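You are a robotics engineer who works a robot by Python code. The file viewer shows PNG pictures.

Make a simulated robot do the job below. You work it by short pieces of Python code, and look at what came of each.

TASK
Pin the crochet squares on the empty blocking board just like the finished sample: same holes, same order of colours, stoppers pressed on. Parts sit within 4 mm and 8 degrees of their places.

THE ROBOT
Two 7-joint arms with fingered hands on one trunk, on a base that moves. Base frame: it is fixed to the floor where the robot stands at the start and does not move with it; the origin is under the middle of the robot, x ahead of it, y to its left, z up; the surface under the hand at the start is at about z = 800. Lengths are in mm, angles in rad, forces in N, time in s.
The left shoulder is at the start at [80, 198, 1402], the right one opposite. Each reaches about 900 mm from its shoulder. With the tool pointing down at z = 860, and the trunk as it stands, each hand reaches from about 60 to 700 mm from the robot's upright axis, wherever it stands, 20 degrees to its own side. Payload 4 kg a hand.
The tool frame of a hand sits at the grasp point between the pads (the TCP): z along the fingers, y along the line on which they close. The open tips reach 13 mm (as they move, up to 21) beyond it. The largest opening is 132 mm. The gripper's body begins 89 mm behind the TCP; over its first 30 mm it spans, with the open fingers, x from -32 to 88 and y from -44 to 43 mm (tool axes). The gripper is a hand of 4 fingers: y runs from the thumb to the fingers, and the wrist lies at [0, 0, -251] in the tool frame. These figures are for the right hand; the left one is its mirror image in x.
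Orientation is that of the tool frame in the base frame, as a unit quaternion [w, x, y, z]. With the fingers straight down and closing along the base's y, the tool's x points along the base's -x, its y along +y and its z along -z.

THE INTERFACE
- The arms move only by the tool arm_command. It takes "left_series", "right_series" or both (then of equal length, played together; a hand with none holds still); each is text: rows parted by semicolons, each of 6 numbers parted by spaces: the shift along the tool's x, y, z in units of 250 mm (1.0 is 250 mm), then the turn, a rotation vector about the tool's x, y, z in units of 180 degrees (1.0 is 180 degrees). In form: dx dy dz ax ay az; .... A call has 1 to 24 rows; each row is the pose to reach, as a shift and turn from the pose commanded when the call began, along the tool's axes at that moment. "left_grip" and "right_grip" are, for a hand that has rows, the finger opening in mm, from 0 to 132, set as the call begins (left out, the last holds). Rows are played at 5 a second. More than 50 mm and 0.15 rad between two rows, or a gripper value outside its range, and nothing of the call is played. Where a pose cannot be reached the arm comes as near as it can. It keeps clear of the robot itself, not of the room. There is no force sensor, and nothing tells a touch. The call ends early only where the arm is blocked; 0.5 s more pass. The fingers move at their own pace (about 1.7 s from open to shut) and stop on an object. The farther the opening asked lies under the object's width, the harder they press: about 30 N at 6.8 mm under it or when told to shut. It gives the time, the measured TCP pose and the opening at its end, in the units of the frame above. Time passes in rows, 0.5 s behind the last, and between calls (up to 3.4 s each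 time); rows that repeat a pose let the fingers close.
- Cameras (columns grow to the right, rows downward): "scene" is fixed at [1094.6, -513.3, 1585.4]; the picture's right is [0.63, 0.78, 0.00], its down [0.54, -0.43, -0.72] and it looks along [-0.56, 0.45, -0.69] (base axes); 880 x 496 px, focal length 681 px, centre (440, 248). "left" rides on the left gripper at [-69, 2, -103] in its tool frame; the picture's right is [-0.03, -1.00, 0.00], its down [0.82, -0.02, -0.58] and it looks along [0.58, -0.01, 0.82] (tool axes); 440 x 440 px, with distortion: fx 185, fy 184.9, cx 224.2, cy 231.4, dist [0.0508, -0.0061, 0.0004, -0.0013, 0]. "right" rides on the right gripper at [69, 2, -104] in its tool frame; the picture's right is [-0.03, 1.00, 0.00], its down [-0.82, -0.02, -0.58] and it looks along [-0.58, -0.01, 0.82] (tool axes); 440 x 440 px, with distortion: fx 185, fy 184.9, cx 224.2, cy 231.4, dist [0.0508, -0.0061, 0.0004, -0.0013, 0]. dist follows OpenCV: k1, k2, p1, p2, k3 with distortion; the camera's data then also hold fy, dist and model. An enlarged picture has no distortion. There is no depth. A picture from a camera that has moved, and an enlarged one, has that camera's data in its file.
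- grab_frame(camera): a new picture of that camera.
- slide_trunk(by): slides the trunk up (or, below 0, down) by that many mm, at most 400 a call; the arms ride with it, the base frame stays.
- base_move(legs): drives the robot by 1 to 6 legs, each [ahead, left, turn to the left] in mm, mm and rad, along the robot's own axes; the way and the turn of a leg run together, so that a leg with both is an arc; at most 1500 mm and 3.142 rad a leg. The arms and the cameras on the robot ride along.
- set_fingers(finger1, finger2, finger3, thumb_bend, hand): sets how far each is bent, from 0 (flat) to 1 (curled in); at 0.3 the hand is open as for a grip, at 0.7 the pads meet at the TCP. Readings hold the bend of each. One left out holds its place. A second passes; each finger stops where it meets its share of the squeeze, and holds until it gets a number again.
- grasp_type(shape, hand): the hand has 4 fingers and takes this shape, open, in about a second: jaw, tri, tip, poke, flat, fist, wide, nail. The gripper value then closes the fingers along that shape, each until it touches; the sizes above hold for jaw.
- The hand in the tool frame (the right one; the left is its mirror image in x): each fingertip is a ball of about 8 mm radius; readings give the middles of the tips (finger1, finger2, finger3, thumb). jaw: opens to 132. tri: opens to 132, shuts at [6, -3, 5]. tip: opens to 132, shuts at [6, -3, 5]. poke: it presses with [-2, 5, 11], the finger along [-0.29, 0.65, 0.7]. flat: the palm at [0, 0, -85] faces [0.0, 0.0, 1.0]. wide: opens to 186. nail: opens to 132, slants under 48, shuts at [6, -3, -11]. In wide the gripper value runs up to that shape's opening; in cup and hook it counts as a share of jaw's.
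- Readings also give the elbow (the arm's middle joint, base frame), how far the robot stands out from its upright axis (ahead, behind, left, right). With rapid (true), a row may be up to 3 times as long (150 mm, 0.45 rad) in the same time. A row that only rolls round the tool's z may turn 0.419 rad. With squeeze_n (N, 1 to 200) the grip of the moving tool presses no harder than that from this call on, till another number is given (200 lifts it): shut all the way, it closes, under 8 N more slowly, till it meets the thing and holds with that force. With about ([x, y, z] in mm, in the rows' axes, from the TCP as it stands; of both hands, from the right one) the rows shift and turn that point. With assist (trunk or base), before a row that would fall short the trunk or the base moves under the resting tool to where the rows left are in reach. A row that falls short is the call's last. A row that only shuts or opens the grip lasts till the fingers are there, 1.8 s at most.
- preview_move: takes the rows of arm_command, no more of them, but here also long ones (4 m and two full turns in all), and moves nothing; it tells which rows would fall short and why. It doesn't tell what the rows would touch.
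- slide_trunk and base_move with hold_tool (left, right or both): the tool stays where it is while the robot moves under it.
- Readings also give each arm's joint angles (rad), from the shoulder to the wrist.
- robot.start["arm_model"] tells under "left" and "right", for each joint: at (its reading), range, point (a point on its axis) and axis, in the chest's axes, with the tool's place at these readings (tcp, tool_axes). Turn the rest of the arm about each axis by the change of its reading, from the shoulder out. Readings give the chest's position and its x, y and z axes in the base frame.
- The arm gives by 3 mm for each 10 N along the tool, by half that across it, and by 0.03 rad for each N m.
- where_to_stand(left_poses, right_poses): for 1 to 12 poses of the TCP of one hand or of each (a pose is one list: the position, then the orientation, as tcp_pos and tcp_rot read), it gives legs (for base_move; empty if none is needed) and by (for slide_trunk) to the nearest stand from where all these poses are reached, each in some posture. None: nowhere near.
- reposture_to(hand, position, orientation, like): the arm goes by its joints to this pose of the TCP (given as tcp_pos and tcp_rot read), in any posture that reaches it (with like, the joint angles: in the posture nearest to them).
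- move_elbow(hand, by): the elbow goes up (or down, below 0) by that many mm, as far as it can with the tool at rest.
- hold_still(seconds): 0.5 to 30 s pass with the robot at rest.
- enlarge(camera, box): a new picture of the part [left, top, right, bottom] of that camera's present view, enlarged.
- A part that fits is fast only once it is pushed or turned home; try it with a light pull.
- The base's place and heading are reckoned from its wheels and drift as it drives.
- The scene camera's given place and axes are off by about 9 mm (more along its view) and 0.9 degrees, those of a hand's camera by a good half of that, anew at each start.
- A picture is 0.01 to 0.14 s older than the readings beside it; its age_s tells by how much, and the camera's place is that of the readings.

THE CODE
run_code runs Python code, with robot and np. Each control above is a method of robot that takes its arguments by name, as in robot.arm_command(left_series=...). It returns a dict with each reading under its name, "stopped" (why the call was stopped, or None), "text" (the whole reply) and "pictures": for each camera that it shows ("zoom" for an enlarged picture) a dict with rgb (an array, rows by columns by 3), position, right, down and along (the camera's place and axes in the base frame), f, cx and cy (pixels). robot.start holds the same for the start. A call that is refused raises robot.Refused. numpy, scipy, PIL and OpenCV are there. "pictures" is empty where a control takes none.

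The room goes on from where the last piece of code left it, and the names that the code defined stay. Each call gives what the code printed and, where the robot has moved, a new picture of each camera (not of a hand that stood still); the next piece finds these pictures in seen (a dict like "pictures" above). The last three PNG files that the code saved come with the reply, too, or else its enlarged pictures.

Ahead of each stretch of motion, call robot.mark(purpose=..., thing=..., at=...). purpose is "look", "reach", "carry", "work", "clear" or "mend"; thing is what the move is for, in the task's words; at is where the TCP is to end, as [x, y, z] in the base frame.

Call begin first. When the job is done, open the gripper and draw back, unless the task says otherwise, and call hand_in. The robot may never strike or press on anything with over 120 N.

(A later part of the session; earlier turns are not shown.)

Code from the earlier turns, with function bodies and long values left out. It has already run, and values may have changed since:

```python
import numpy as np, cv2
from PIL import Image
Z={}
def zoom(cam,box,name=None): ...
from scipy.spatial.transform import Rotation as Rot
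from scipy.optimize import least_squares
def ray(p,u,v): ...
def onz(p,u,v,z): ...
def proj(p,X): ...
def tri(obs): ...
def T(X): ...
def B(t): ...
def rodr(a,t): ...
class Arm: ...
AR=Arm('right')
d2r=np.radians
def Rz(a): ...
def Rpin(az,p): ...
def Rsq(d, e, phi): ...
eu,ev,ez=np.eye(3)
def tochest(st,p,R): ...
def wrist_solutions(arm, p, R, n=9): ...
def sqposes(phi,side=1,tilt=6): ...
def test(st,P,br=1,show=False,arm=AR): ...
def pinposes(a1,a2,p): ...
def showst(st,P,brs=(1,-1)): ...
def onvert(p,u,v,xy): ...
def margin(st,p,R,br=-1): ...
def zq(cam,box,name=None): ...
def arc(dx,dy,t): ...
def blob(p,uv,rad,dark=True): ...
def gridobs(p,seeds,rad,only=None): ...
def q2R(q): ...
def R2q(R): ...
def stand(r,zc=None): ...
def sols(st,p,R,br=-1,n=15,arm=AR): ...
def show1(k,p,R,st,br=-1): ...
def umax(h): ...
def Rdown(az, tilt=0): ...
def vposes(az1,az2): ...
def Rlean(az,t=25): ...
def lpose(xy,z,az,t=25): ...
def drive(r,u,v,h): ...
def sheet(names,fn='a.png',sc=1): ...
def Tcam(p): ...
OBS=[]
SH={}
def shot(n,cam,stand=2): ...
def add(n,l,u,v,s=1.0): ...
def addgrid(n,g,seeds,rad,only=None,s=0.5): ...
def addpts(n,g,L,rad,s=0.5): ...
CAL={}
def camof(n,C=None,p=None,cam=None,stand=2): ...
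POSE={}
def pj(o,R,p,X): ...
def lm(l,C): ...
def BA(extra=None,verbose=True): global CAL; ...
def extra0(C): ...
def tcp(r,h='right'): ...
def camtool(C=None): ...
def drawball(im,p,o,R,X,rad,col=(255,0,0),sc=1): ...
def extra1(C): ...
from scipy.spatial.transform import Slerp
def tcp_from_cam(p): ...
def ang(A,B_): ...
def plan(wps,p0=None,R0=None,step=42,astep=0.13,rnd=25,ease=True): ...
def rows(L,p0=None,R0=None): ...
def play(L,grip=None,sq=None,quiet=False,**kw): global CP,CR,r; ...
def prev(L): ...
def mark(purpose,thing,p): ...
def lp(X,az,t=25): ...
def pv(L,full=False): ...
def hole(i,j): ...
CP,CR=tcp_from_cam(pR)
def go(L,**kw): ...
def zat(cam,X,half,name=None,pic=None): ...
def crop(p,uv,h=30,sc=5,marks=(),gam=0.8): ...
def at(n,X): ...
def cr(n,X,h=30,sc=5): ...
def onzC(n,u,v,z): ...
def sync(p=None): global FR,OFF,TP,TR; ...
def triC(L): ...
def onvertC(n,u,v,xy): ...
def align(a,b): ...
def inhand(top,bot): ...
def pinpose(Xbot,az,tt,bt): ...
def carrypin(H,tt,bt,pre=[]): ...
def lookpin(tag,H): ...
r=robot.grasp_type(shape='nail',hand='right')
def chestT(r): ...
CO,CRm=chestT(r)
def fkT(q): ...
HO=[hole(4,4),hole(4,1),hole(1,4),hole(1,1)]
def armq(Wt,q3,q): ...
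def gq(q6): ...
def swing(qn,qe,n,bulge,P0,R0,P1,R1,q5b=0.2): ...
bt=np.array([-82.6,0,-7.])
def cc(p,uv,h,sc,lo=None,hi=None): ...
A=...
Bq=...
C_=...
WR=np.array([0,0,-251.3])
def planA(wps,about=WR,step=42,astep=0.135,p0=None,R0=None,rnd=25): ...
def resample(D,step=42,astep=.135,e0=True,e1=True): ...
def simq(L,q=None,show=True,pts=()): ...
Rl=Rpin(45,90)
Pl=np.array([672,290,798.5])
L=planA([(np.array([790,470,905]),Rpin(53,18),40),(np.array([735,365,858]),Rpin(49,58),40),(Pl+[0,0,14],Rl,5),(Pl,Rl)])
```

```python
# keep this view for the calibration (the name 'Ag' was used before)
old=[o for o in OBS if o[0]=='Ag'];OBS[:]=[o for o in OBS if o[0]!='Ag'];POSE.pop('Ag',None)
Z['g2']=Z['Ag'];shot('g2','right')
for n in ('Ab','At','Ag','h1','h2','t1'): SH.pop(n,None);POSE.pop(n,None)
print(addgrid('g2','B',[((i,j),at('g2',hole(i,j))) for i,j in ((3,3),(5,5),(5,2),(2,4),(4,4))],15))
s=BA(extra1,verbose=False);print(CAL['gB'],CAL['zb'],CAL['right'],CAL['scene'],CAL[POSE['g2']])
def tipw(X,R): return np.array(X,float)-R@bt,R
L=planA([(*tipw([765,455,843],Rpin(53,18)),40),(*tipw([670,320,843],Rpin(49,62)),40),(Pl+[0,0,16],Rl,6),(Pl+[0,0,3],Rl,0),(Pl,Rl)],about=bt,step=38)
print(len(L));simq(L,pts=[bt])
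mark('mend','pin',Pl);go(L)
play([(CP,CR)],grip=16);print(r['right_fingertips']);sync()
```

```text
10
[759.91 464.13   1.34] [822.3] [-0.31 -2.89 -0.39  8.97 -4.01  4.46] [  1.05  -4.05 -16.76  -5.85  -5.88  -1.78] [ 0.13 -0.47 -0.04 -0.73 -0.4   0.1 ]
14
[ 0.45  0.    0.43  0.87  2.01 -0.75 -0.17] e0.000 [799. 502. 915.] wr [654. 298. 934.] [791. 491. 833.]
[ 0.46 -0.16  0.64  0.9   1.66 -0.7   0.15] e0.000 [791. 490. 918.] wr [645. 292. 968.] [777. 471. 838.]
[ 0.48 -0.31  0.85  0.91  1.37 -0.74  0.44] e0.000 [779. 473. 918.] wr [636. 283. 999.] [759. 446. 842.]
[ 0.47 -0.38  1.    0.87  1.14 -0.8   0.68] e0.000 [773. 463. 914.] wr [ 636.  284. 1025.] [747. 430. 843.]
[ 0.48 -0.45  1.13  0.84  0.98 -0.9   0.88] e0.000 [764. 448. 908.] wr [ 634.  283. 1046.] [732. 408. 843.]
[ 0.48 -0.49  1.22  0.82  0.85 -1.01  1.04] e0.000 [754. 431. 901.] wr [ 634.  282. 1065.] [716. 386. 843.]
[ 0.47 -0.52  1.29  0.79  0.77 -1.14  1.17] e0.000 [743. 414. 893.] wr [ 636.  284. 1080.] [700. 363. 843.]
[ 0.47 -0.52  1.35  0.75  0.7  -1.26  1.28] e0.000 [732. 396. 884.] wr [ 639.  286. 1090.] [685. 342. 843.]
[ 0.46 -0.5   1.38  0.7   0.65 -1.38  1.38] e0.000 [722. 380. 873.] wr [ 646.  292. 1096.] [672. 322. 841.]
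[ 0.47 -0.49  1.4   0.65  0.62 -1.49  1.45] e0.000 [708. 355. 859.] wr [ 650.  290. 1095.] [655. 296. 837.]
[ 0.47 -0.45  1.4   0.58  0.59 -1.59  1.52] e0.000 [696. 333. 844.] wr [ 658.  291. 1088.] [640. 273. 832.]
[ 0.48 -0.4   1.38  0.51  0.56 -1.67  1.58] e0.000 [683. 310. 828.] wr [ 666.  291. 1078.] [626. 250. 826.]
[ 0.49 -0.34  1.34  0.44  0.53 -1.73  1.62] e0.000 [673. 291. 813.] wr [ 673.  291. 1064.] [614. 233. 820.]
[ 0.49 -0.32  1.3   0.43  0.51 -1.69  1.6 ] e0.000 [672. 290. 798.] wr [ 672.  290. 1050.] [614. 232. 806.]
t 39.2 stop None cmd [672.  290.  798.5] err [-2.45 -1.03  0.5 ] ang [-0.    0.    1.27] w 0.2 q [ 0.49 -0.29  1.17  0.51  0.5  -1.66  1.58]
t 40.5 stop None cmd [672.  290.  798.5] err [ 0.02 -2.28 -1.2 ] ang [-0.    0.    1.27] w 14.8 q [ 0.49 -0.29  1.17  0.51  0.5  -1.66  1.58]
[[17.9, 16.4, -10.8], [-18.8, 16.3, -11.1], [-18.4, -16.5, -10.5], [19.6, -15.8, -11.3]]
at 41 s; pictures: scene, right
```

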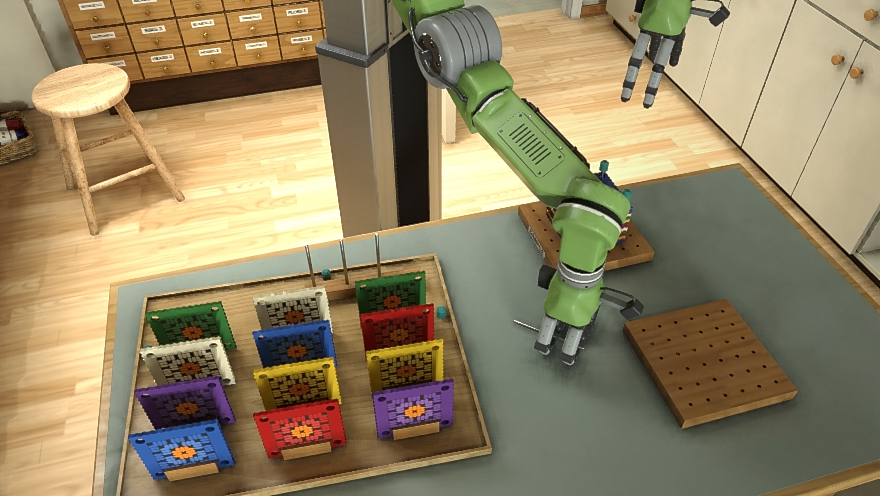

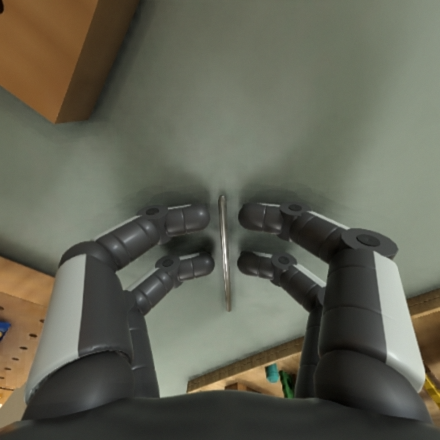

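```python
zq('right',[160,180,295,315],'h1');shot('h1','right')
Ep=onzC('h1',*pj(*camof('h1'),Z['h1'],CP+CR@[29,0,-5.5])[0],804);
d45=np.array([np.cos(d2r(45)),np.sin(d2r(45)),0])
P2_=CP-53.6*d45;R2_=Rpin(225,90)
w=np.cumsum([.5,.9,1,1,1,1,1,1,.9,.5]);w/=w[-1]
L=[(CP+[0,0,11],CR)]+[(CP+(P2_-CP)*x+[0,0,16],Rz(np.pi*x)@CR) for x in w]
print(max(ang(L[i][1],L[i+1][1]) for i in range(len(L)-1)))
mark('mend','pin',P2_);go(L);sync()
zq('right',[150,160,300,310],'h1');shot('h1','right');zat('scene',P2_+[15,15,15],50,'s1')
```

```text
0.3569991651806584
Traceback (most recent call last):
  File "code54", line 9, in <module>
    mark('mend','pin',P2_);go(L);sync()
                           ~~^^^
  File "code31", line 12, in go
    return play(L,**kw)
  File "code26", line 38, in play
    r=robot.arm_command(**a);CP,CR=c[-1];p,R=tcp(r);LOG.append((CP,CR,r))
Refused: row 2 steps farther than a row can; nothing moved
at 41 s; pictures: scene, 201_zoom.png
```

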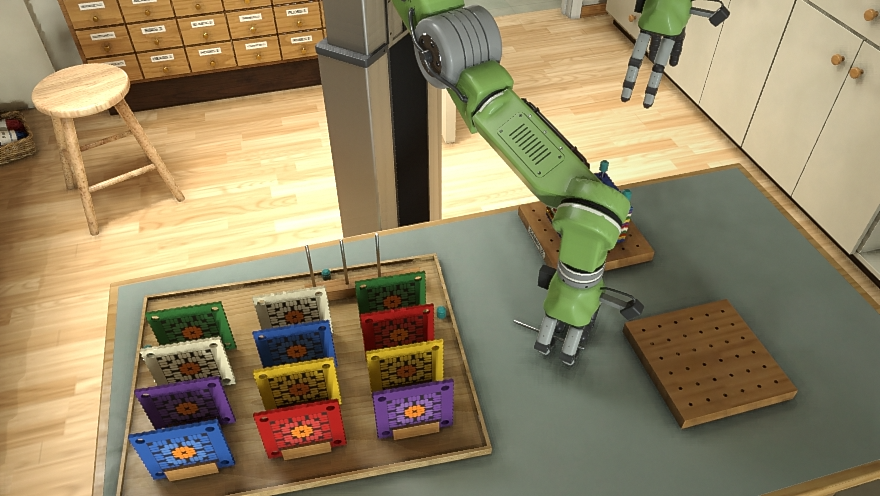

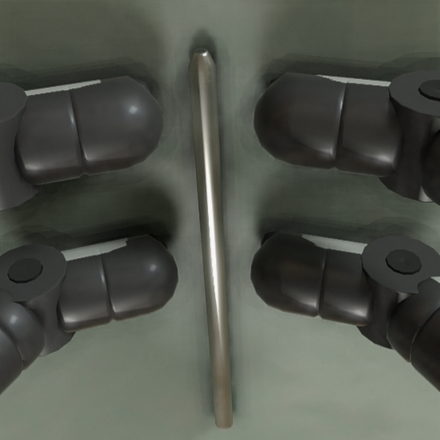

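```python
w=np.cumsum([.5,.9,1,1,1,1,1,1,1,1,.8,.4]);w/=w[-1]
L=[(CP+[0,0,7],CR),(CP+[0,0,14],CR)]+[(CP+(P2_-CP)*x+[0,0,17],Rz(np.pi*x)@CR) for x in w]
mark('mend','pin',P2_);go(L,rapid=True);sync()
zq('right',[150,160,300,310],'h1');shot('h1','right');zat('scene',P2_+[15,15,15],50,'s1')
```

```text
t 43.7 stop None cmd [634.1 252.1 815.5] err [-1.37  0.76 -1.2 ] ang [6.64 4.46 1.27] w 15.1 q [ 0.56 -0.46  1.05  0.95  0.6  -1.87 -1.54]
at 44 s; pictures: scene, right, 208_zoom.png, 209_zoom.png
```

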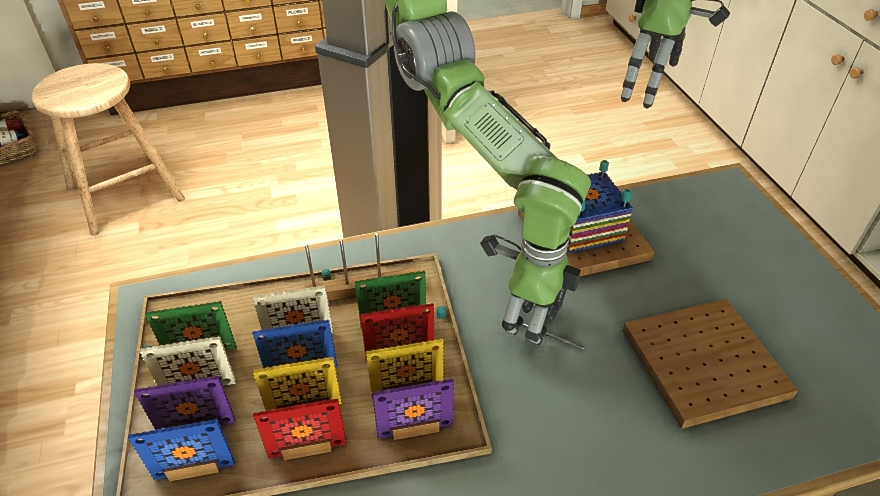

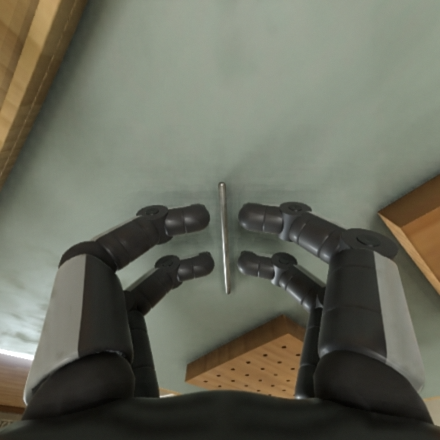

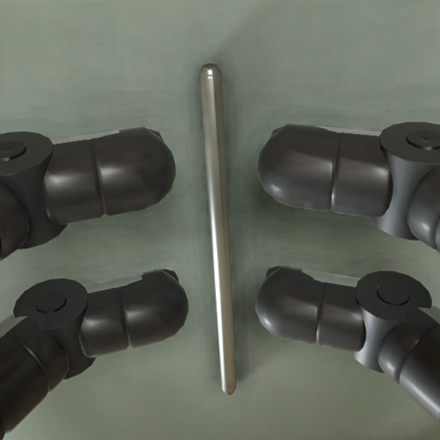

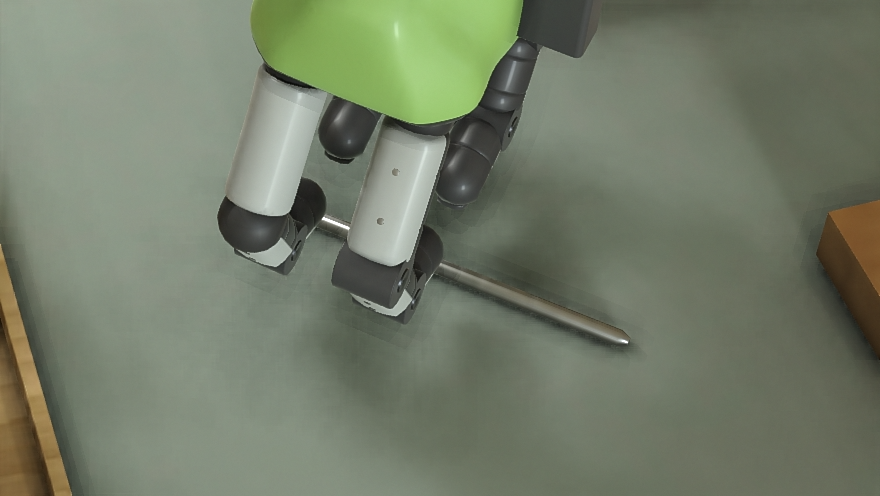

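```python
def rayT(p,u,v):
    o,R=camtool();d=R@[(u-p['cx'])/p['f'],(v-p['cy'])/p['f'],1];return o,d/np.linalg.norm(d)
def onzTool(p,u,v,z):
    o,d=rayT(p,u,v);return o+d*(z-o[2])/d[2]
zt=CP[2]-0.8-803.7
e1=onzTool(Z['h1'],210,66,zt);e2=onzTool(Z['h1'],229,393,zt);print(e1,e2,np.linalg.norm(e1-e2))
p=CP+CR@[e1[0]-29,(e1[1]*.75+e2[1]*.25),0];p[2]=797.5
mark('mend','pin',p);go([(p+[0,0,6],CR),(p+[0,0,1],CR),(p,CR)])
play([(CP,CR)],grip=0,sq=5);print(r['right_fingertips'])
go(plan([(CP+[0,0,16],CR)],step=8,ease=False));print(r['right_fingertips']);sync()
zq('right',[160,180,295,315],'h1');zat('scene',P2_+[15,15,15],50,'s1')
```

```text
[30.6  -0.83 11.  ] [-80.56   1.18  11.  ] 111.17316992046003
t 44.5 stop None cmd [633.2  250.74 797.5 ] err [ 0.58  0.39 -0.5 ] ang [ 5.   -3.87  1.27] w 15.4 q [ 0.56 -0.43  1.    0.93  0.57 -1.8  -1.57]
t 45.2 stop None cmd [633.2  250.74 797.5 ] err [ 0.19  0.56 -0.5 ] ang [ 5.   -3.87  1.27] w 3.1 q [ 0.56 -0.43  1.    0.93  0.57 -1.8  -1.57]
[[17.7, 8.7, -11.0], [-17.7, 9.2, -9.8], [-17.3, -9.4, -10.4], [19.2, -8.9, -11.0]]
t 46.1 stop None cmd [633.2  250.74 813.5 ] err [-0.03 -0.73  0.8 ] ang [ 5.   -3.87  1.27] w 0.6 q [ 0.56 -0.46  1.05  0.95  0.59 -1.86 -1.55]
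[[18.1, 7.3, -10.6], [-18.4, 7.8, -11.2], [-18.4, -7.9, -10.4], [19.2, -8.9, -11.0]]
at 46 s; pictures: scene, right, 217_zoom.png, 218_zoom.png
```

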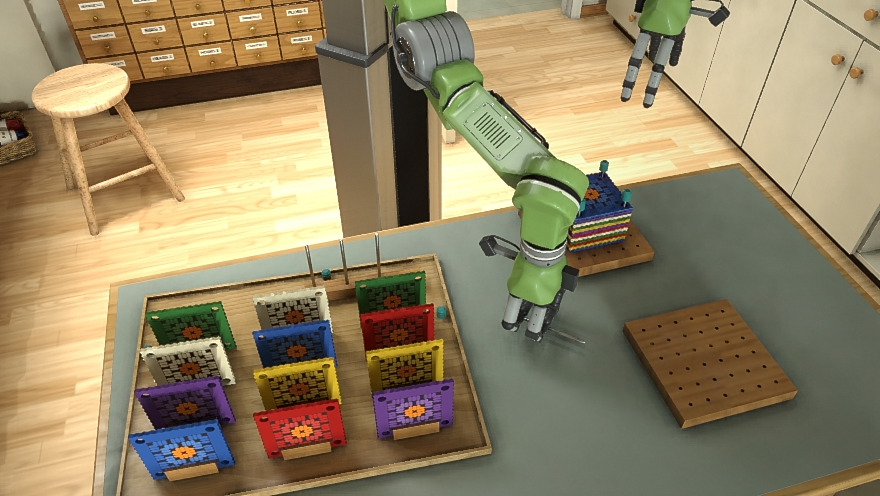

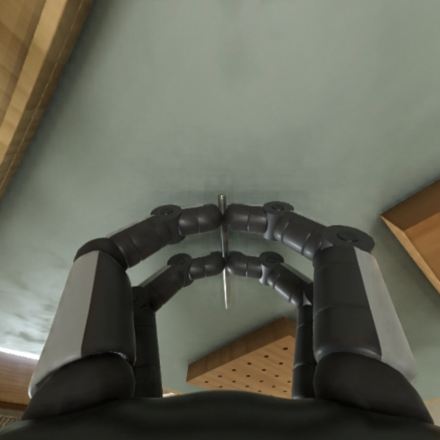

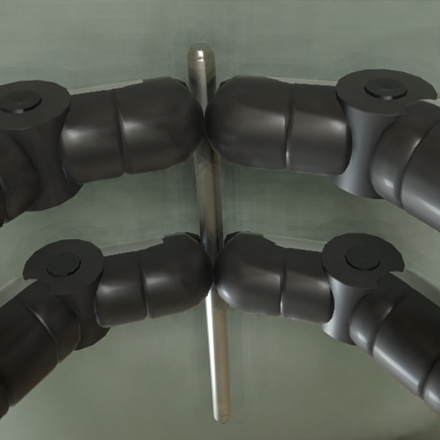

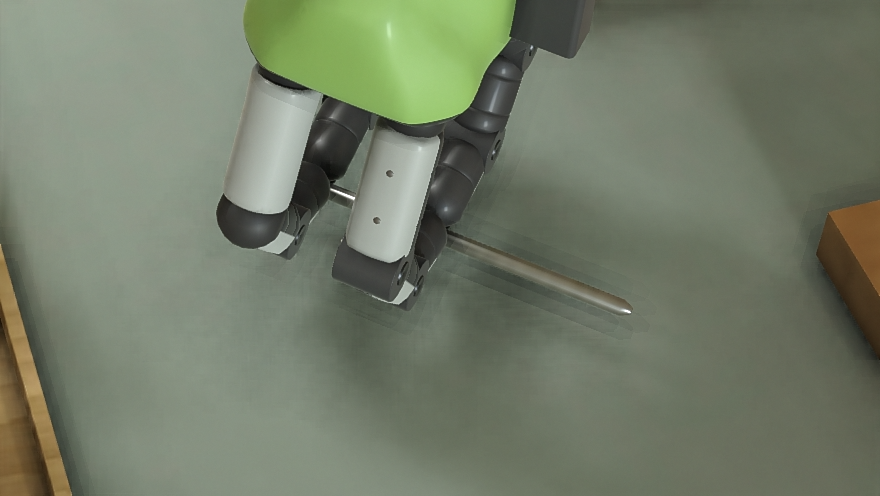

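```python
bt=np.array([-82.3,0.3,-7.]);tt=np.array([29.3,-0.8,-7.])
def wristw(Wp,R): return np.array(Wp,float)-R@WR,R
HO=[hole(4,4),hole(4,1),hole(1,4),hole(1,1)]
def upright(az):
    R=Rpin(az,0);return align(R@(tt-bt),ez)@R
Re=upright(55)
L=planA([(*wristw([634,255,1088],Rpin(165,88)),30),(*wristw([636,270,1098],Rpin(100,74)),40),(*wristw([640,285,1065],Rpin(62,42)),40),(*wristw([650,295,975],Rpin(55,12)),40),tipw(HO[0]+[0,0,7],Re)],astep=.2,step=45)
print(len(L));simq(L,pts=[bt])
mark('mend','pin',L[-1][0]);go(L,rapid=True);sync();print(r['right_fingertips'])
lookpin('B',HO[0])
```

```text
21
[ 0.56 -0.5   1.13  0.96  0.64 -1.95 -1.38] e0.000 [632. 251. 816.] wr [ 633.  251. 1067.] [697. 302. 823.]
[ 0.56 -0.51  1.17  0.94  0.64 -1.96 -1.18] e0.000 [631. 252. 820.] wr [ 633.  252. 1072.] [704. 290. 826.]
[ 0.56 -0.53  1.21  0.92  0.65 -1.97 -0.98] e0.000 [629. 253. 825.] wr [ 634.  253. 1076.] [708. 276. 830.]
[ 0.55 -0.54  1.24  0.9   0.66 -1.98 -0.78] e0.000 [628. 254. 829.] wr [ 634.  254. 1080.] [710. 262. 834.]
[ 0.55 -0.55  1.28  0.87  0.67 -1.98 -0.59] e0.000 [627. 256. 832.] wr [ 634.  255. 1084.] [709. 249. 837.]
[ 0.55 -0.56  1.31  0.85  0.68 -1.99 -0.39] e0.000 [625. 260. 836.] wr [ 634.  257. 1087.] [704. 237. 839.]
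[ 0.54 -0.58  1.35  0.81  0.73 -1.99 -0.19] e0.000 [619. 272. 839.] wr [ 634.  258. 1089.] [693. 235. 839.]
[ 0.54 -0.59  1.38  0.78  0.77 -1.99 -0.  ] e0.000 [616. 285. 842.] wr [ 635.  260. 1091.] [682. 235. 839.]
[ 0.53 -0.59  1.41  0.75  0.8  -1.97  0.18] e0.000 [615. 299. 845.] wr [ 635.  263. 1093.] [670. 237. 839.]
[ 0.52 -0.6   1.44  0.72  0.83 -1.93  0.35] e0.000 [616. 313. 848.] wr [ 635.  265. 1094.] [658. 243. 838.]
[ 0.52 -0.59  1.45  0.69  0.85 -1.89  0.52] e0.000 [619. 327. 850.] wr [ 636.  268. 1094.] [647. 250. 837.]
[ 0.51 -0.59  1.46  0.67  0.86 -1.82  0.67] e0.000 [626. 341. 852.] wr [ 636.  270. 1092.] [639. 262. 835.]
[ 0.5  -0.57  1.43  0.68  0.91 -1.69  0.73] e0.000 [643. 375. 859.] wr [ 637.  274. 1089.] [646. 296. 832.]
[ 0.49 -0.55  1.39  0.69  0.94 -1.53  0.78] e0.000 [665. 403. 867.] wr [ 638.  277. 1083.] [657. 330. 831.]
[ 0.49 -0.52  1.35  0.7   0.96 -1.37  0.82] e0.000 [690. 427. 877.] wr [ 639.  280. 1074.] [673. 360. 832.]
[ 0.48 -0.49  1.3   0.7   0.98 -1.19  0.84] e0.000 [717. 444. 886.] wr [ 640.  283. 1064.] [692. 387. 833.]
[ 0.47 -0.43  1.2   0.71  1.08 -1.    0.74] e0.000 [744. 464. 898.] wr [ 642.  287. 1044.] [718. 418. 835.]
[ 0.46 -0.33  1.03  0.73  1.29 -0.84  0.51] e0.000 [767. 484. 908.] wr [ 646.  291. 1014.] [746. 448. 836.]
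[ 0.46 -0.22  0.82  0.78  1.59 -0.73  0.21] e0.000 [787. 495. 922.] wr [649. 294. 984.] [772. 472. 844.]
[ 0.45 -0.01  0.5   0.8   2.03 -0.76 -0.18] e0.000 [799. 505. 916.] wr [656. 300. 935.] [792. 494. 834.]
[ 0.45  0.1   0.35  0.76  2.25 -0.82 -0.36] e0.000 [803. 509. 912.] wr [659. 303. 912.] [799. 503. 829.]
t 50.9 stop None cmd [803.31 508.63 911.6 ] err [-0.78  1.7   0.6 ] ang [ 3.17 -0.99  3.72] w 0.8 q [ 0.44  0.19  0.23  0.71  2.35 -0.87 -0.45]
[[18.1, 7.3, -10.6], [-18.0, 6.6, -11.4], [-17.9, -6.8, -11.1], [18.7, -7.9, -11.5]]
Bb [798.9 503.2 829.3] [219.48 223.05]
BB [798.9 503.2 829.3] [444.05 241.39]
Bt [798.9 503.2 940.9] [221.09 216.36]
BT [798.9 503.2 940.9] [440.94 249.27]
at 51 s; pictures: scene, right, a.png, b.png
```

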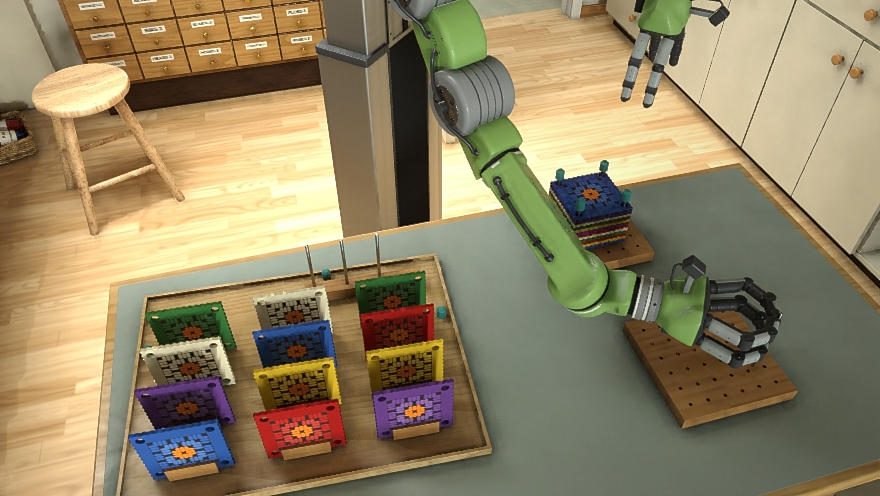

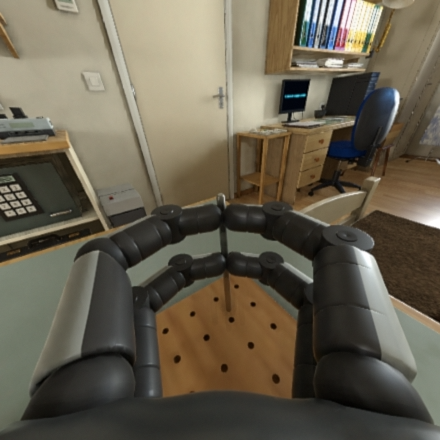

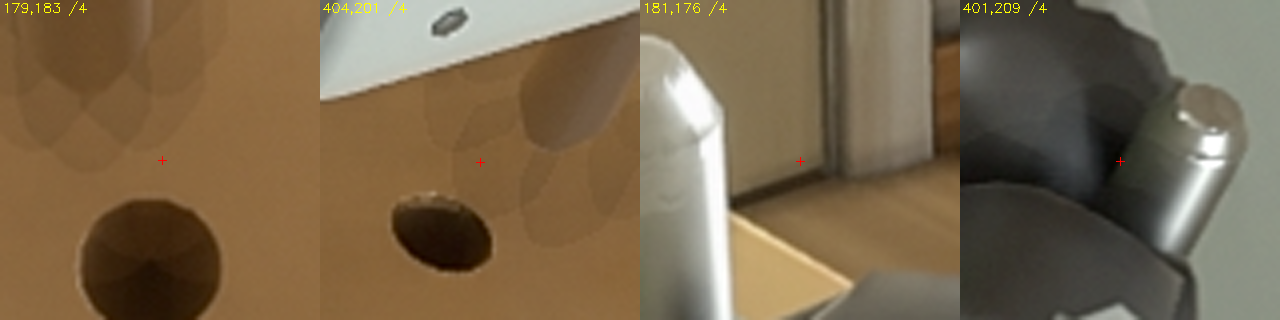

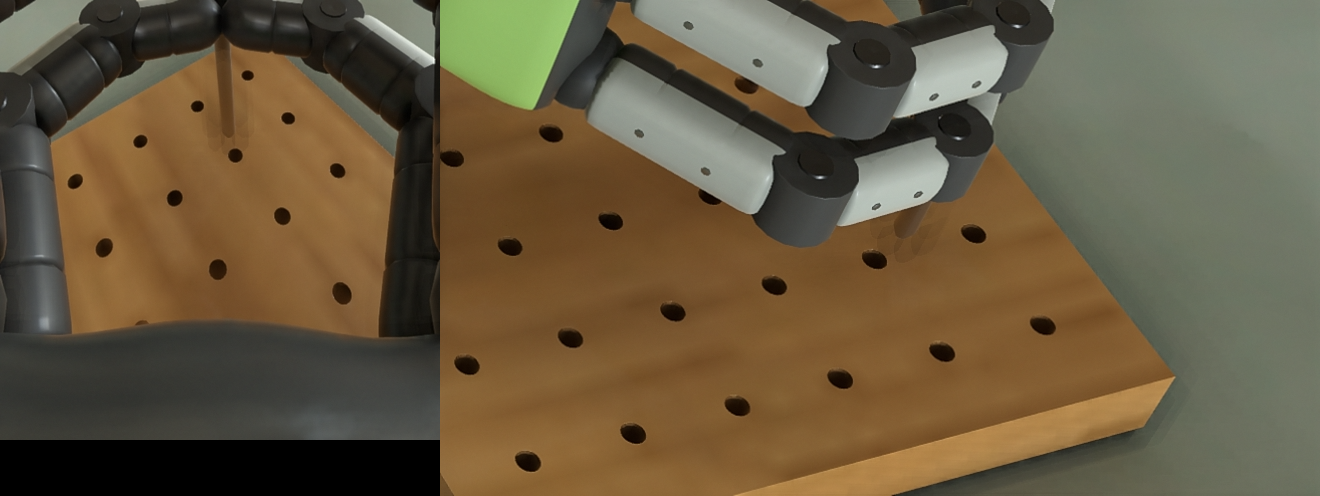

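```python
def boardfix(tag,rad=15):
    """refine this hand-camera pose on the board's holes; the result is used for all pictures with this tag"""
    n=tag+'g';p=Z[n];o,R=camof(None,p=p,cam='right');X=[];uv=[]
    for i in range(6):
        for j in range(6):
            q=pj(o,R,p,hole(i,j))[0];b=blob(p,q,rad)
            if b is not None and np.linalg.norm(b[:2]+.5-q)<rad*.7: X.append(hole(i,j));uv.append(b[:2]+.5)
    X=np.array(X);uv=np.array(uv)
    def f(d): return np.r_[((pj(o+d[:3],Rot.from_rotvec(d[3:]/1000).as_matrix()@R,p,X)-uv)/.3).ravel(),d[:3]/1.,d[3:]/3.]
    s_=least_squares(f,np.zeros(6),loss='soft_l1');CAL['fix'+tag]=s_.x
    for k in list(SH):
        if k.startswith(tag) and len(k)==len(tag)+1 and SH[k][0]=='right': POSE[k]='fix'+tag
    print('boardfix',len(X),s_.x,'rms',np.sqrt((f(s_.x)[:-6]**2).mean())*.3)
boardfix('B')
def show4(tag,pts):
    ims=[]
    for k,uv,h in pts:
        im=cc(Z[tag+k],uv,h,320/(2*h));x0,y0=int(round(uv[0]))-h,int(round(uv[1]))-h;sc=320/(2*h)
        cv2.drawMarker(im,(int((uv[0]-x0)*sc),int((uv[1]-y0)*sc)),(255,0,0),cv2.MARKER_CROSS,11,1);ims.append(im)
    sheet(ims)
pts=[('b',(199.5,201),32),('B',(461,234.3),20),('t',(180,190),40),('T',(461.5,235),20)]
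show4('B',pts)
bot,e=triC([('B'+k,*uv) for k,uv,_ in pts[:2]]);top,e2=triC([('B'+k,*uv) for k,uv,_ in pts[2:]]);print(bot,e,top,e2,np.linalg.norm(top-bot),'tip-hole',bot-HO[0],'lean',top-bot)
```

```text
boardfix 12 [ 0.28 -0.6   0.66 -0.08 -0.56  1.39] rms 0.04401417969825464
[798.75 507.24 830.27] [0.08, 0.08] [798.02 507.88 942.84] [0.11, 0.11] 112.56733173759139 tip-hole [-0.12  4.04  7.98] lean [ -0.73   0.64 112.56]
at 51 s; pictures: a.png
```

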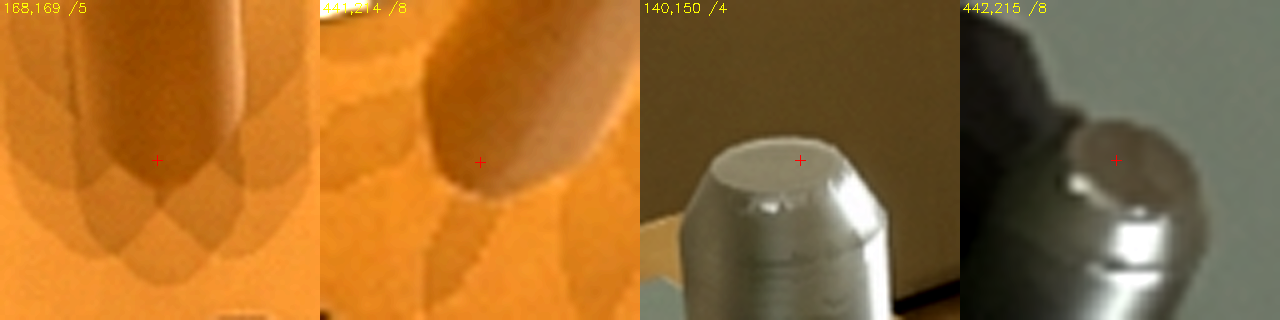

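```python
d=HO[0]-bot;print('in hand',CR.T@(bot-CP),CR.T@(top-CP))
p0=CP.copy();hz=np.array([d[0],d[1],0])
L=[(p0+hz+[0,0,-2.5],CR),(p0+hz+[0,0,-5],CR),(p0+hz+[0,0,-8],CR),(p0+hz+[0,0,-11.5],CR),(p0+hz+[0,0,-15],CR)]
mark('work','pin',p0+hz+[0,0,-27]);go(L);sync();print(r['right_fingertips'])
lookpin('C',HO[0])
```

```text
in hand [-81.35  -2.13  -3.76] [31.2  -4.21 -3.65]
t 52.4 stop None cmd [803.43 504.59 896.6 ] err [0.95 3.38 3.3 ] ang [ 1.64 -5.85  2.35] w 0.9 q [ 0.45  0.26  0.16  0.65  2.41 -0.92 -0.51]
[[18.1, 7.3, -10.6], [-17.9, 8.1, -11.0], [-18.7, -6.9, -11.9], [19.0, -9.1, -11.3]]
Cb [799.  499.1 814.3] [217.45 220.38]
CB [799.  499.1 814.3] [408.38 284.5 ]
Ct [799.  499.1 925.9] [219.46 220.65]
CT [799.  499.1 925.9] [439.34 245.55]
at 52 s; pictures: scene, right, a.png, b.png
```

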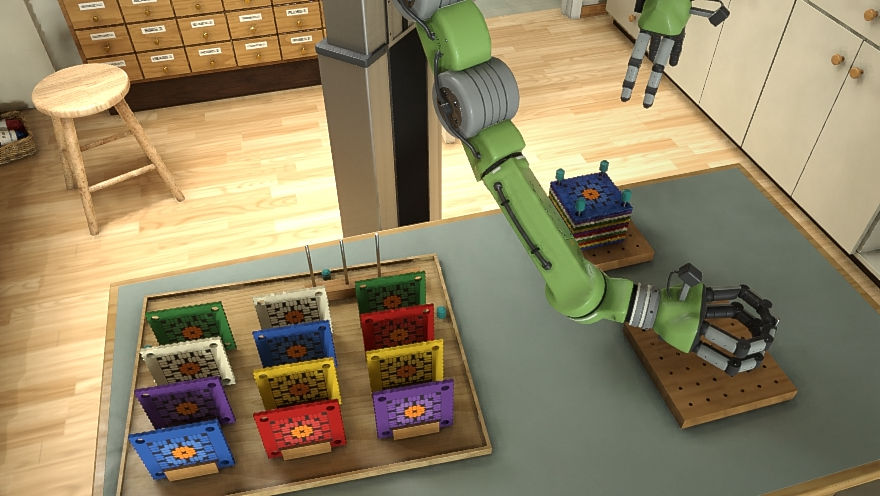

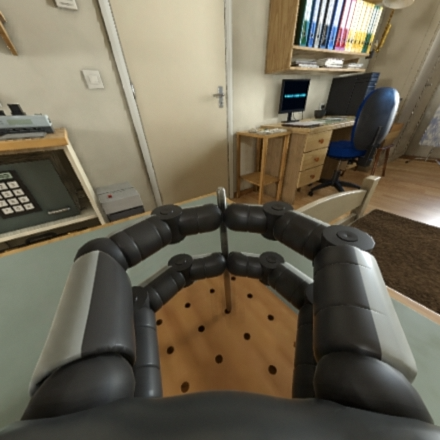

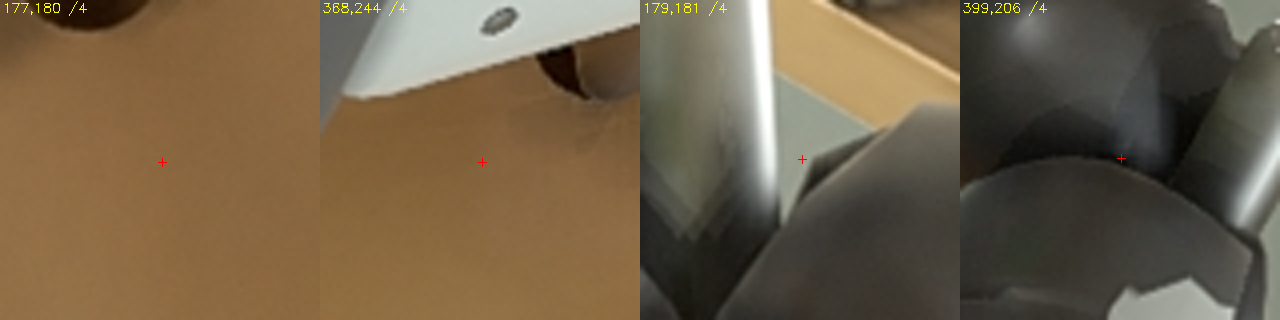

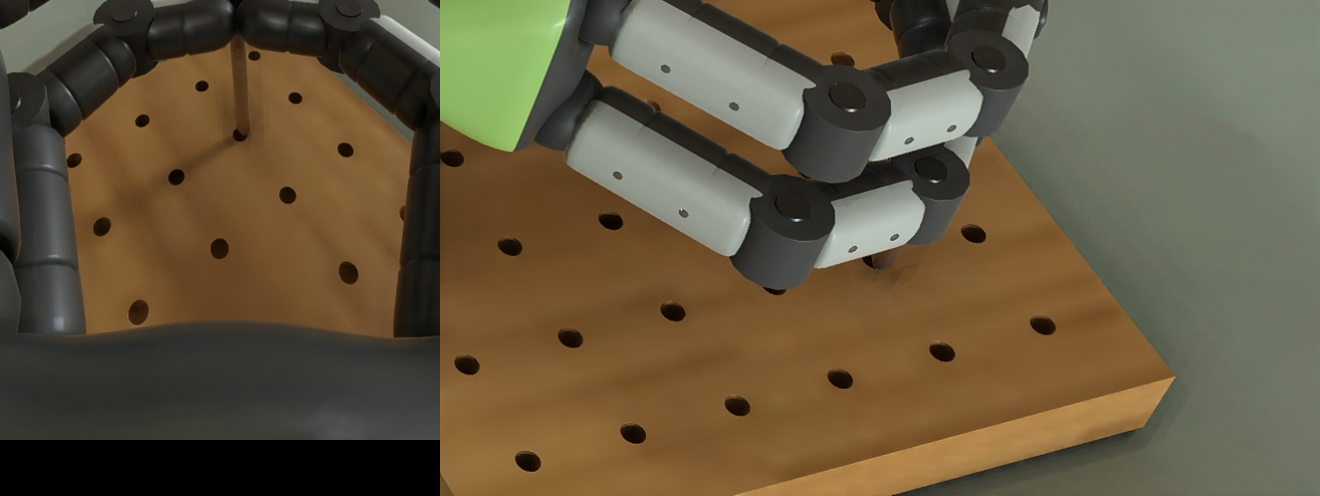

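```python
zat('right',HO[0],37,'Cb',FR);zat('right',HO[0]+[0,0,111],37,'Ct',FR);zat('scene',HO[0]+[0,0,111],41,'CT')
boardfix('C');print('true',tcp_from_cam(Z['Cb'])[0]-CP+CAL['fixC'][:3])
pts=[('b',at('Cb',HO[0]),40),('B',at('CB',HO[0]),24),('t',at('Ct',HO[0]+[0,0,111]),60),('T',at('CT',HO[0]+[0,0,111]),32)];print(pts)
show4('C',pts)
```

```text
boardfix 13 [-0.13 -0.55  0.99  0.74 -0.3   1.3 ] rms 0.11340355999729446
true [-0.03  4.55  4.49]
[('b', array([217.24, 222.81]), 40), ('B', array([434.41, 259.55]), 24), ('t', array([219.53, 229.31]), 60), ('T', array([440.53, 248.62]), 32)]
at 52 s; pictures: a.png
```

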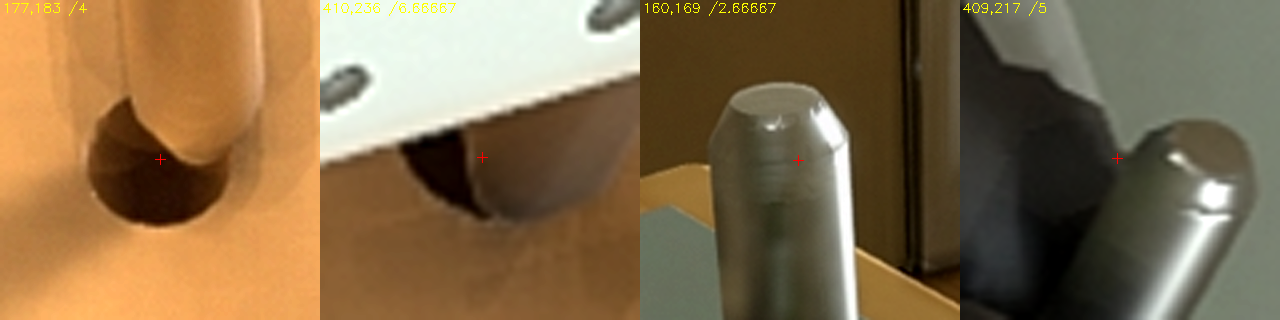

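```python
bot,e=triC([('Cb',226.7,218),('CB',438.5,263.5)]);top,e2=triC([('Ct',209.8,207),('CT',457,246.8)]);print(bot-HO[0],e,top-HO[0],e2)
mark('mend','pin',CP)
go([(CP+[0,0,4],CR),(CP+[-1.2,0,6],CR)]);sync();print(r['right_fingertips'])
def lookhole(tag,H,ztop=114):
    zat('right',H,37,tag+'b',FR);zat('right',H+[0,0,ztop],37,tag+'t',FR);zat('scene',H,41,tag+'B');zat('scene',H+[0,0,ztop],41,tag+'T');zat('right',H+[-15,-20,0],90,tag+'g',FR)
    boardfix(tag);print('true',tcp_from_cam(Z[tag+'b'])[0]-CP+CAL['fix'+tag][:3])
    pts=[('b',at(tag+'b',H),40),('B',at(tag+'B',H),32),('t',at(tag+'t',H+[0,0,ztop]),80),('T',at(tag+'T',H+[0,0,ztop]),32)];print(pts);show4(tag,pts)
lookhole('D',HO[0])
```

```text
[ 1.48 -0.27  0.48] [0.16, 0.16] [  1.01   2.94 111.93] [0.09, 0.09]
t 53.2 stop None cmd [802.23 504.59 902.6 ] err [-0.29  1.7   0.6 ] ang [-0.14 -3.65  2.37] w 0.8 q [ 0.45  0.22  0.19  0.68  2.38 -0.9  -0.48]
[[18.1, 7.3, -10.6], [-17.9, 8.1, -11.0], [-18.1, -7.2, -10.6], [19.0, -9.1, -11.3]]
boardfix 13 [ 0.05 -0.58  0.27  0.48  1.    1.52] rms 0.17220238324174256
true [-0.34  2.69  0.96]
[('b', array([220.43, 220.94]), 40), ('B', array([440.51, 247.45]), 32), ('t', array([215.76, 219.51]), 80), ('T', array([439.44, 245.46]), 32)]
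at 53 s; pictures: scene, right, a.png
```

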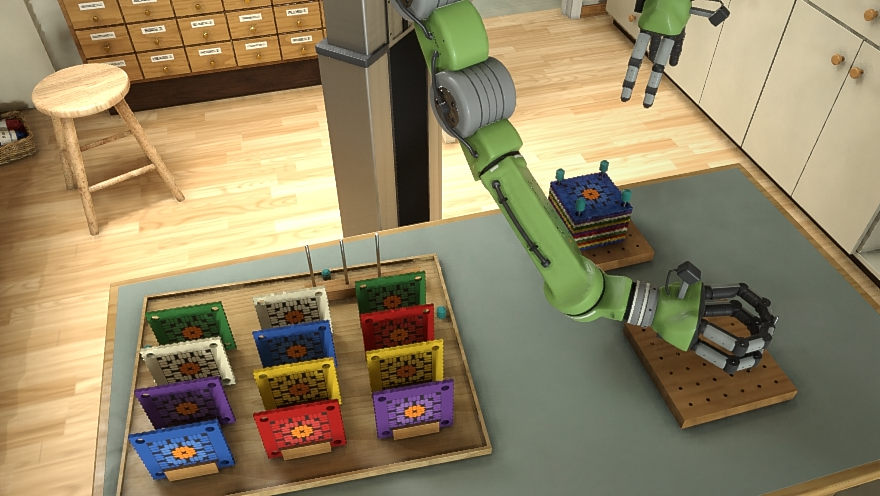

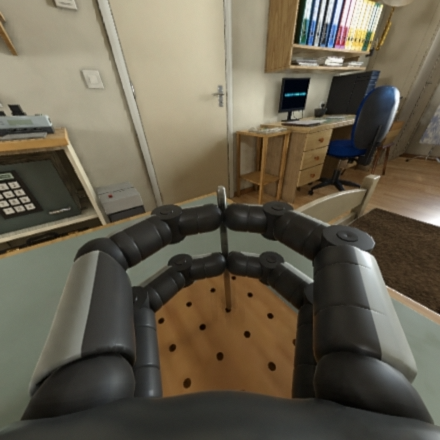

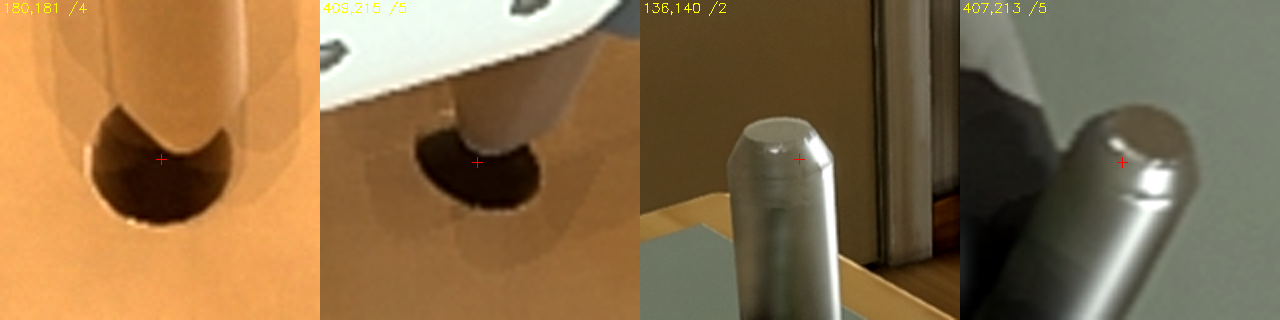

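```python
bot,e=triC([('Db',225,213.7),('DB',444.4,242)]);top,e2=triC([('Dt',204,206),('DT',444,238.6)]);print(bot-HO[0],e,top-HO[0],e2)
d=HO[0]-bot;hz=np.array([d[0],d[1],0]);p0=CP.copy()
L=[(p0+hz,CR),(p0+hz+[0,0,-1.5],CR),(p0+hz+[0,0,-4],CR),(p0+hz+[0,0,-7],CR),(p0+hz+[0,0,-10],CR)]
mark('work','pin',p0+hz+[0,0,-21]);go(L);sync();print(r['right_fingertips'])
lookhole('E',HO[0],104)
```

```text
[ 0.41 -0.55  2.69] [0.29, 0.29] [ -0.58   1.02 115.18] [0.03, 0.03]
t 55.4 stop None cmd [801.83 505.14 892.6 ] err [-0.6   1.83 -0.6 ] ang [-0.81 -0.56  3.74] w 0.7 q [ 0.45  0.27  0.14  0.63  2.43 -0.93 -0.53]
[[18.1, 7.3, -10.6], [-17.9, 8.1, -11.0], [-18.1, -7.2, -10.6], [19.0, -9.1, -11.3]]
boardfix 13 [-0.29  0.18  0.42  1.46 -0.83  0.49] rms 1.3054089129163422
true [-0.87  3.33  0.48]
[('b', array([221.53, 223.41]), 40), ('B', array([440.51, 247.45]), 32), ('t', array([223.55, 224.42]), 80), ('T', array([441.25, 245.84]), 32)]
at 55 s; pictures: scene, right, a.png
```

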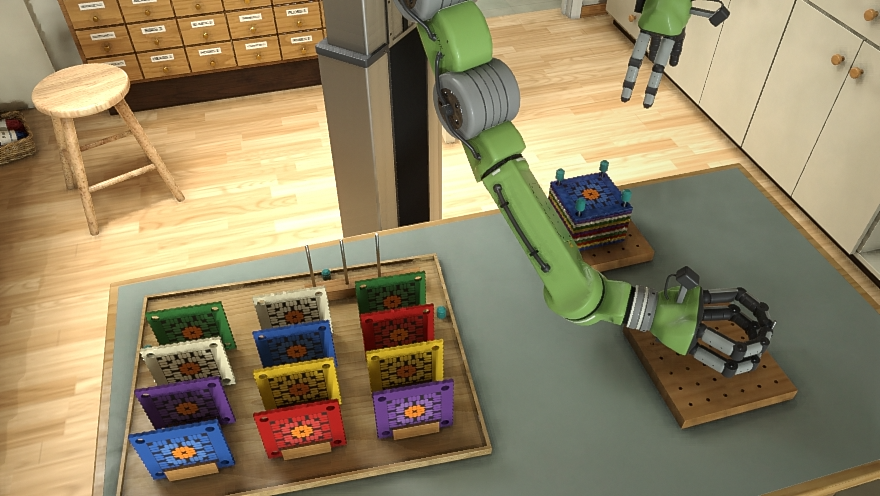

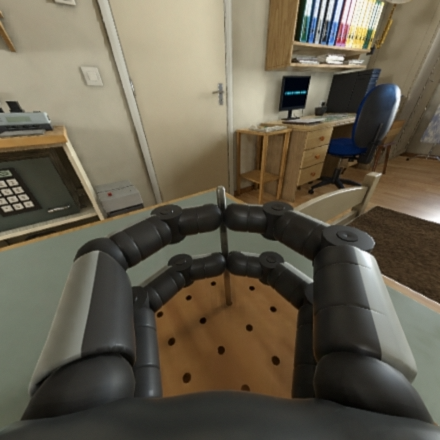

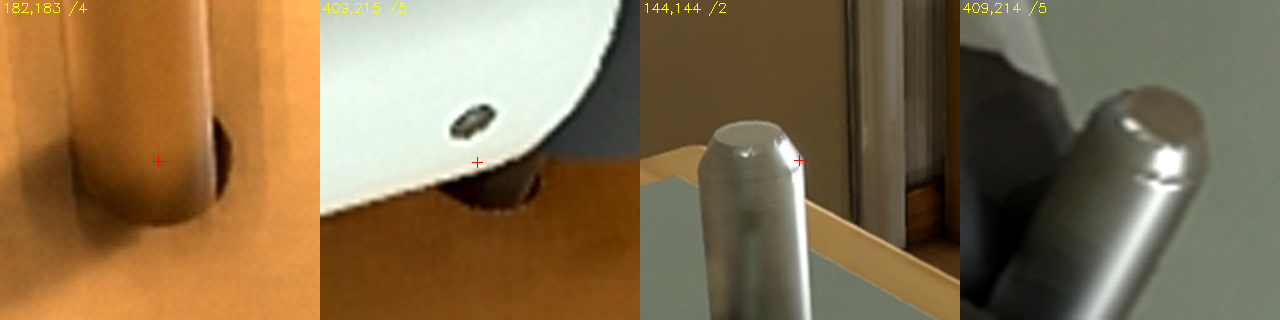

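```python
top,e2=triC([('Et',144+(748-640)/2,144+136/2),('ET',409+(1162-960)/5,214+114/5)]);print(top-HO[0],e2)
hz=np.array([*(HO[0]-top)[:2]*.7,0]);p0=CP.copy()
L=[(p0+hz*.6+[0,0,-3],CR),(p0+hz+[0,0,-7],CR),(p0+hz+[0,0,-10.5],CR),(p0+hz+[0,0,-13],CR)]
go(L);sync();print(r['right_fingertips'])
lookhole('F',HO[0],93)
```

```text
[ -1.16   2.47 104.77] [0.02, 0.02]
t 56.5 stop None cmd [802.64 503.41 879.6 ] err [0.61 1.04 2.4 ] ang [ 2.07 -1.87  2.36] w 0.8 q [ 0.46  0.36  0.06  0.55  2.49 -0.99 -0.59]
[[18.1, 7.3, -10.6], [-17.9, 7.9, -11.0], [-18.7, -8.2, -10.9], [19.0, -9.1, -11.3]]
boardfix 11 [ 0.31 -0.55  0.48  0.25 -1.39  0.11] rms 0.49659084231016065
true [-0.3   3.31  3.71]
[('b', array([216.1 , 225.43]), 40), ('B', array([440.51, 247.45]), 32), ('t', array([211.07, 221.62]), 80), ('T', array([438.75, 248.8 ]), 32)]
at 57 s; pictures: scene, right, a.png
```

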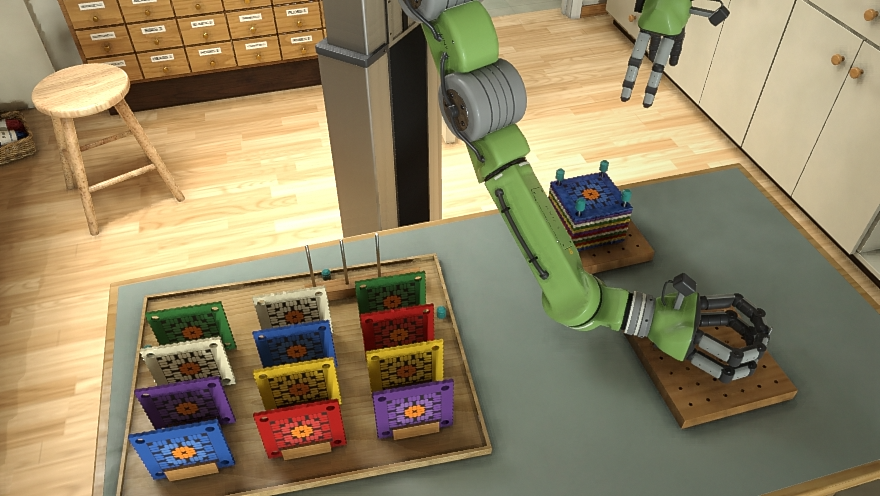

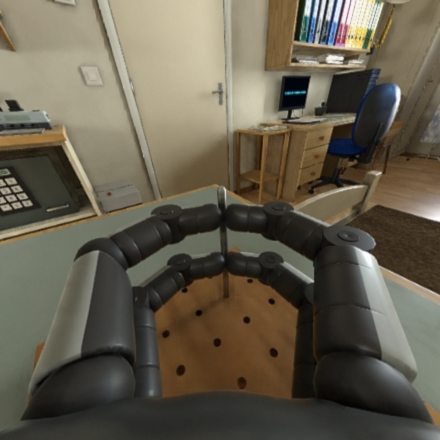

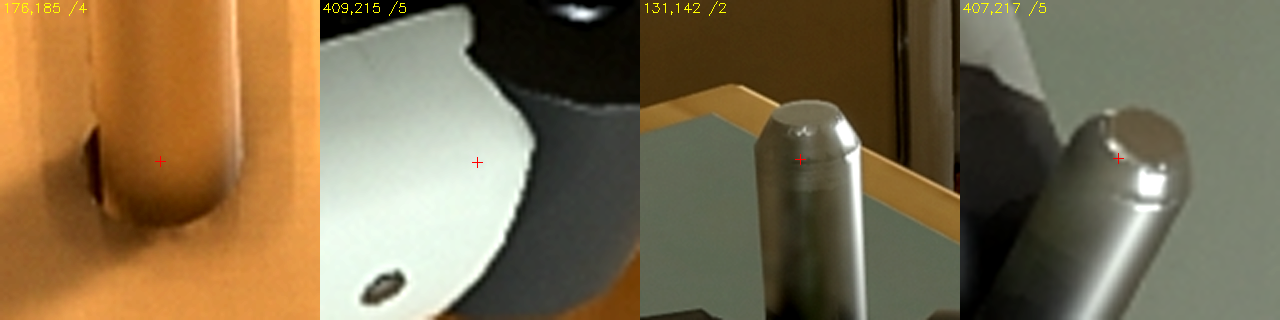

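```python
top,e2=triC([('Ft',131+(807-640)/2,142+114/2),('FT',407+(1147-960)/5,217+137/5)]);print(top-HO[0],e2)
PT=[CAL['P0'],onzC('pins6',306.4,119.8,CAL['P2'][2]),CAL['P2']];print(np.array(PT))
GT=np.array([29.,0,-7.])
def pinpick(i,az,back=0,up=0):
    R=Rpin(az,0);return PT[i]-R@GT-back*R[:,2]+[0,0,up],R
qn=np.array(r['right_joint angles']);st=stand(r);CO,CRm=chestT(r)
for i,az in ((2,-45),(2,-55),(2,-65),(1,-60),(1,-70),(0,-65),(0,-75)):
    show1((i,az),*pinpick(i,az),st,1)
```

```text
[ 0.58  0.16 95.05] [0.04, 0.04]
[[485.56 -49.02 918.13]
 [489.09   0.95 918.02]
 [490.62  53.2  918.02]]
(2, -45) 12 [-0.26 -0.42 -0.43  1.83  0.92  2.24 -0.19] elb [ 202.   24. 1090.] wr [318. 226. 889.]
(2, -45) 12 [-0.26 -1.15  1.19  0.65  1.02  2.16  0.13] elb [ 233.   79. 1145.] wr [318. 226. 889.]
(2, -55) 14 [-0.12 -0.33 -0.43  1.8   0.88  2.3  -0.29] elb [ 199.   61. 1075.] wr [351. 253. 889.]
(2, -55) 14 [-0.12 -1.05  1.49  0.17  1.06  2.16  0.23] elb [ 262.  140. 1160.] wr [351. 253. 889.]
(2, -65) 14 [-0.01 -0.23 -0.43  1.75  0.82  2.41 -0.41] elb [ 209.   93. 1062.] wr [388. 274. 889.]
(2, -65) 14 [-0.01 -0.9   1.49  0.04  1.07  2.22  0.18] elb [ 282.  167. 1157.] wr [388. 274. 889.]
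(1, -60) 14 [ 0.32 -0.36 -0.43  1.81  0.96  1.84 -0.03] elb [ 151.  105. 1079.] wr [367. 212. 889.]
(1, -60) 14 [ 0.32 -1.1   1.49  0.2   0.93  1.86  0.39] elb [ 241.  150. 1162.] wr [367. 212. 889.]
(1, -70) 14 [ 0.33 -0.25 -0.43  1.76  0.93  2.04 -0.19] elb [ 179.  120. 1065.] wr [406. 230. 889.]
(1, -70) 14 [ 0.33 -0.95  1.49  0.08  0.99  2.    0.28] elb [ 271.  165. 1157.] wr [406. 230. 889.]
(0, -65) 14 [ 0.79 -0.34 -0.43  1.81  0.93  1.41  0.18] elb [ 139.  174. 1077.] wr [382. 173. 889.]
(0, -65) 14 [ 0.79 -1.08  1.49  0.19  0.73  1.58  0.55] elb [ 240.  173. 1161.] wr [382. 173. 889.]
(0, -75) 14 [ 0.68 -0.24 -0.43  1.76  0.97  1.72 -0.03] elb [ 171.  161. 1064.] wr [422. 187. 889.]
(0, -75) 14 [ 0.68 -0.93  1.49  0.07  0.89  1.78  0.39] elb [ 272.  171. 1157.] wr [422. 187. 889.]
at 57 s; pictures: none, as the robot has not moved
```

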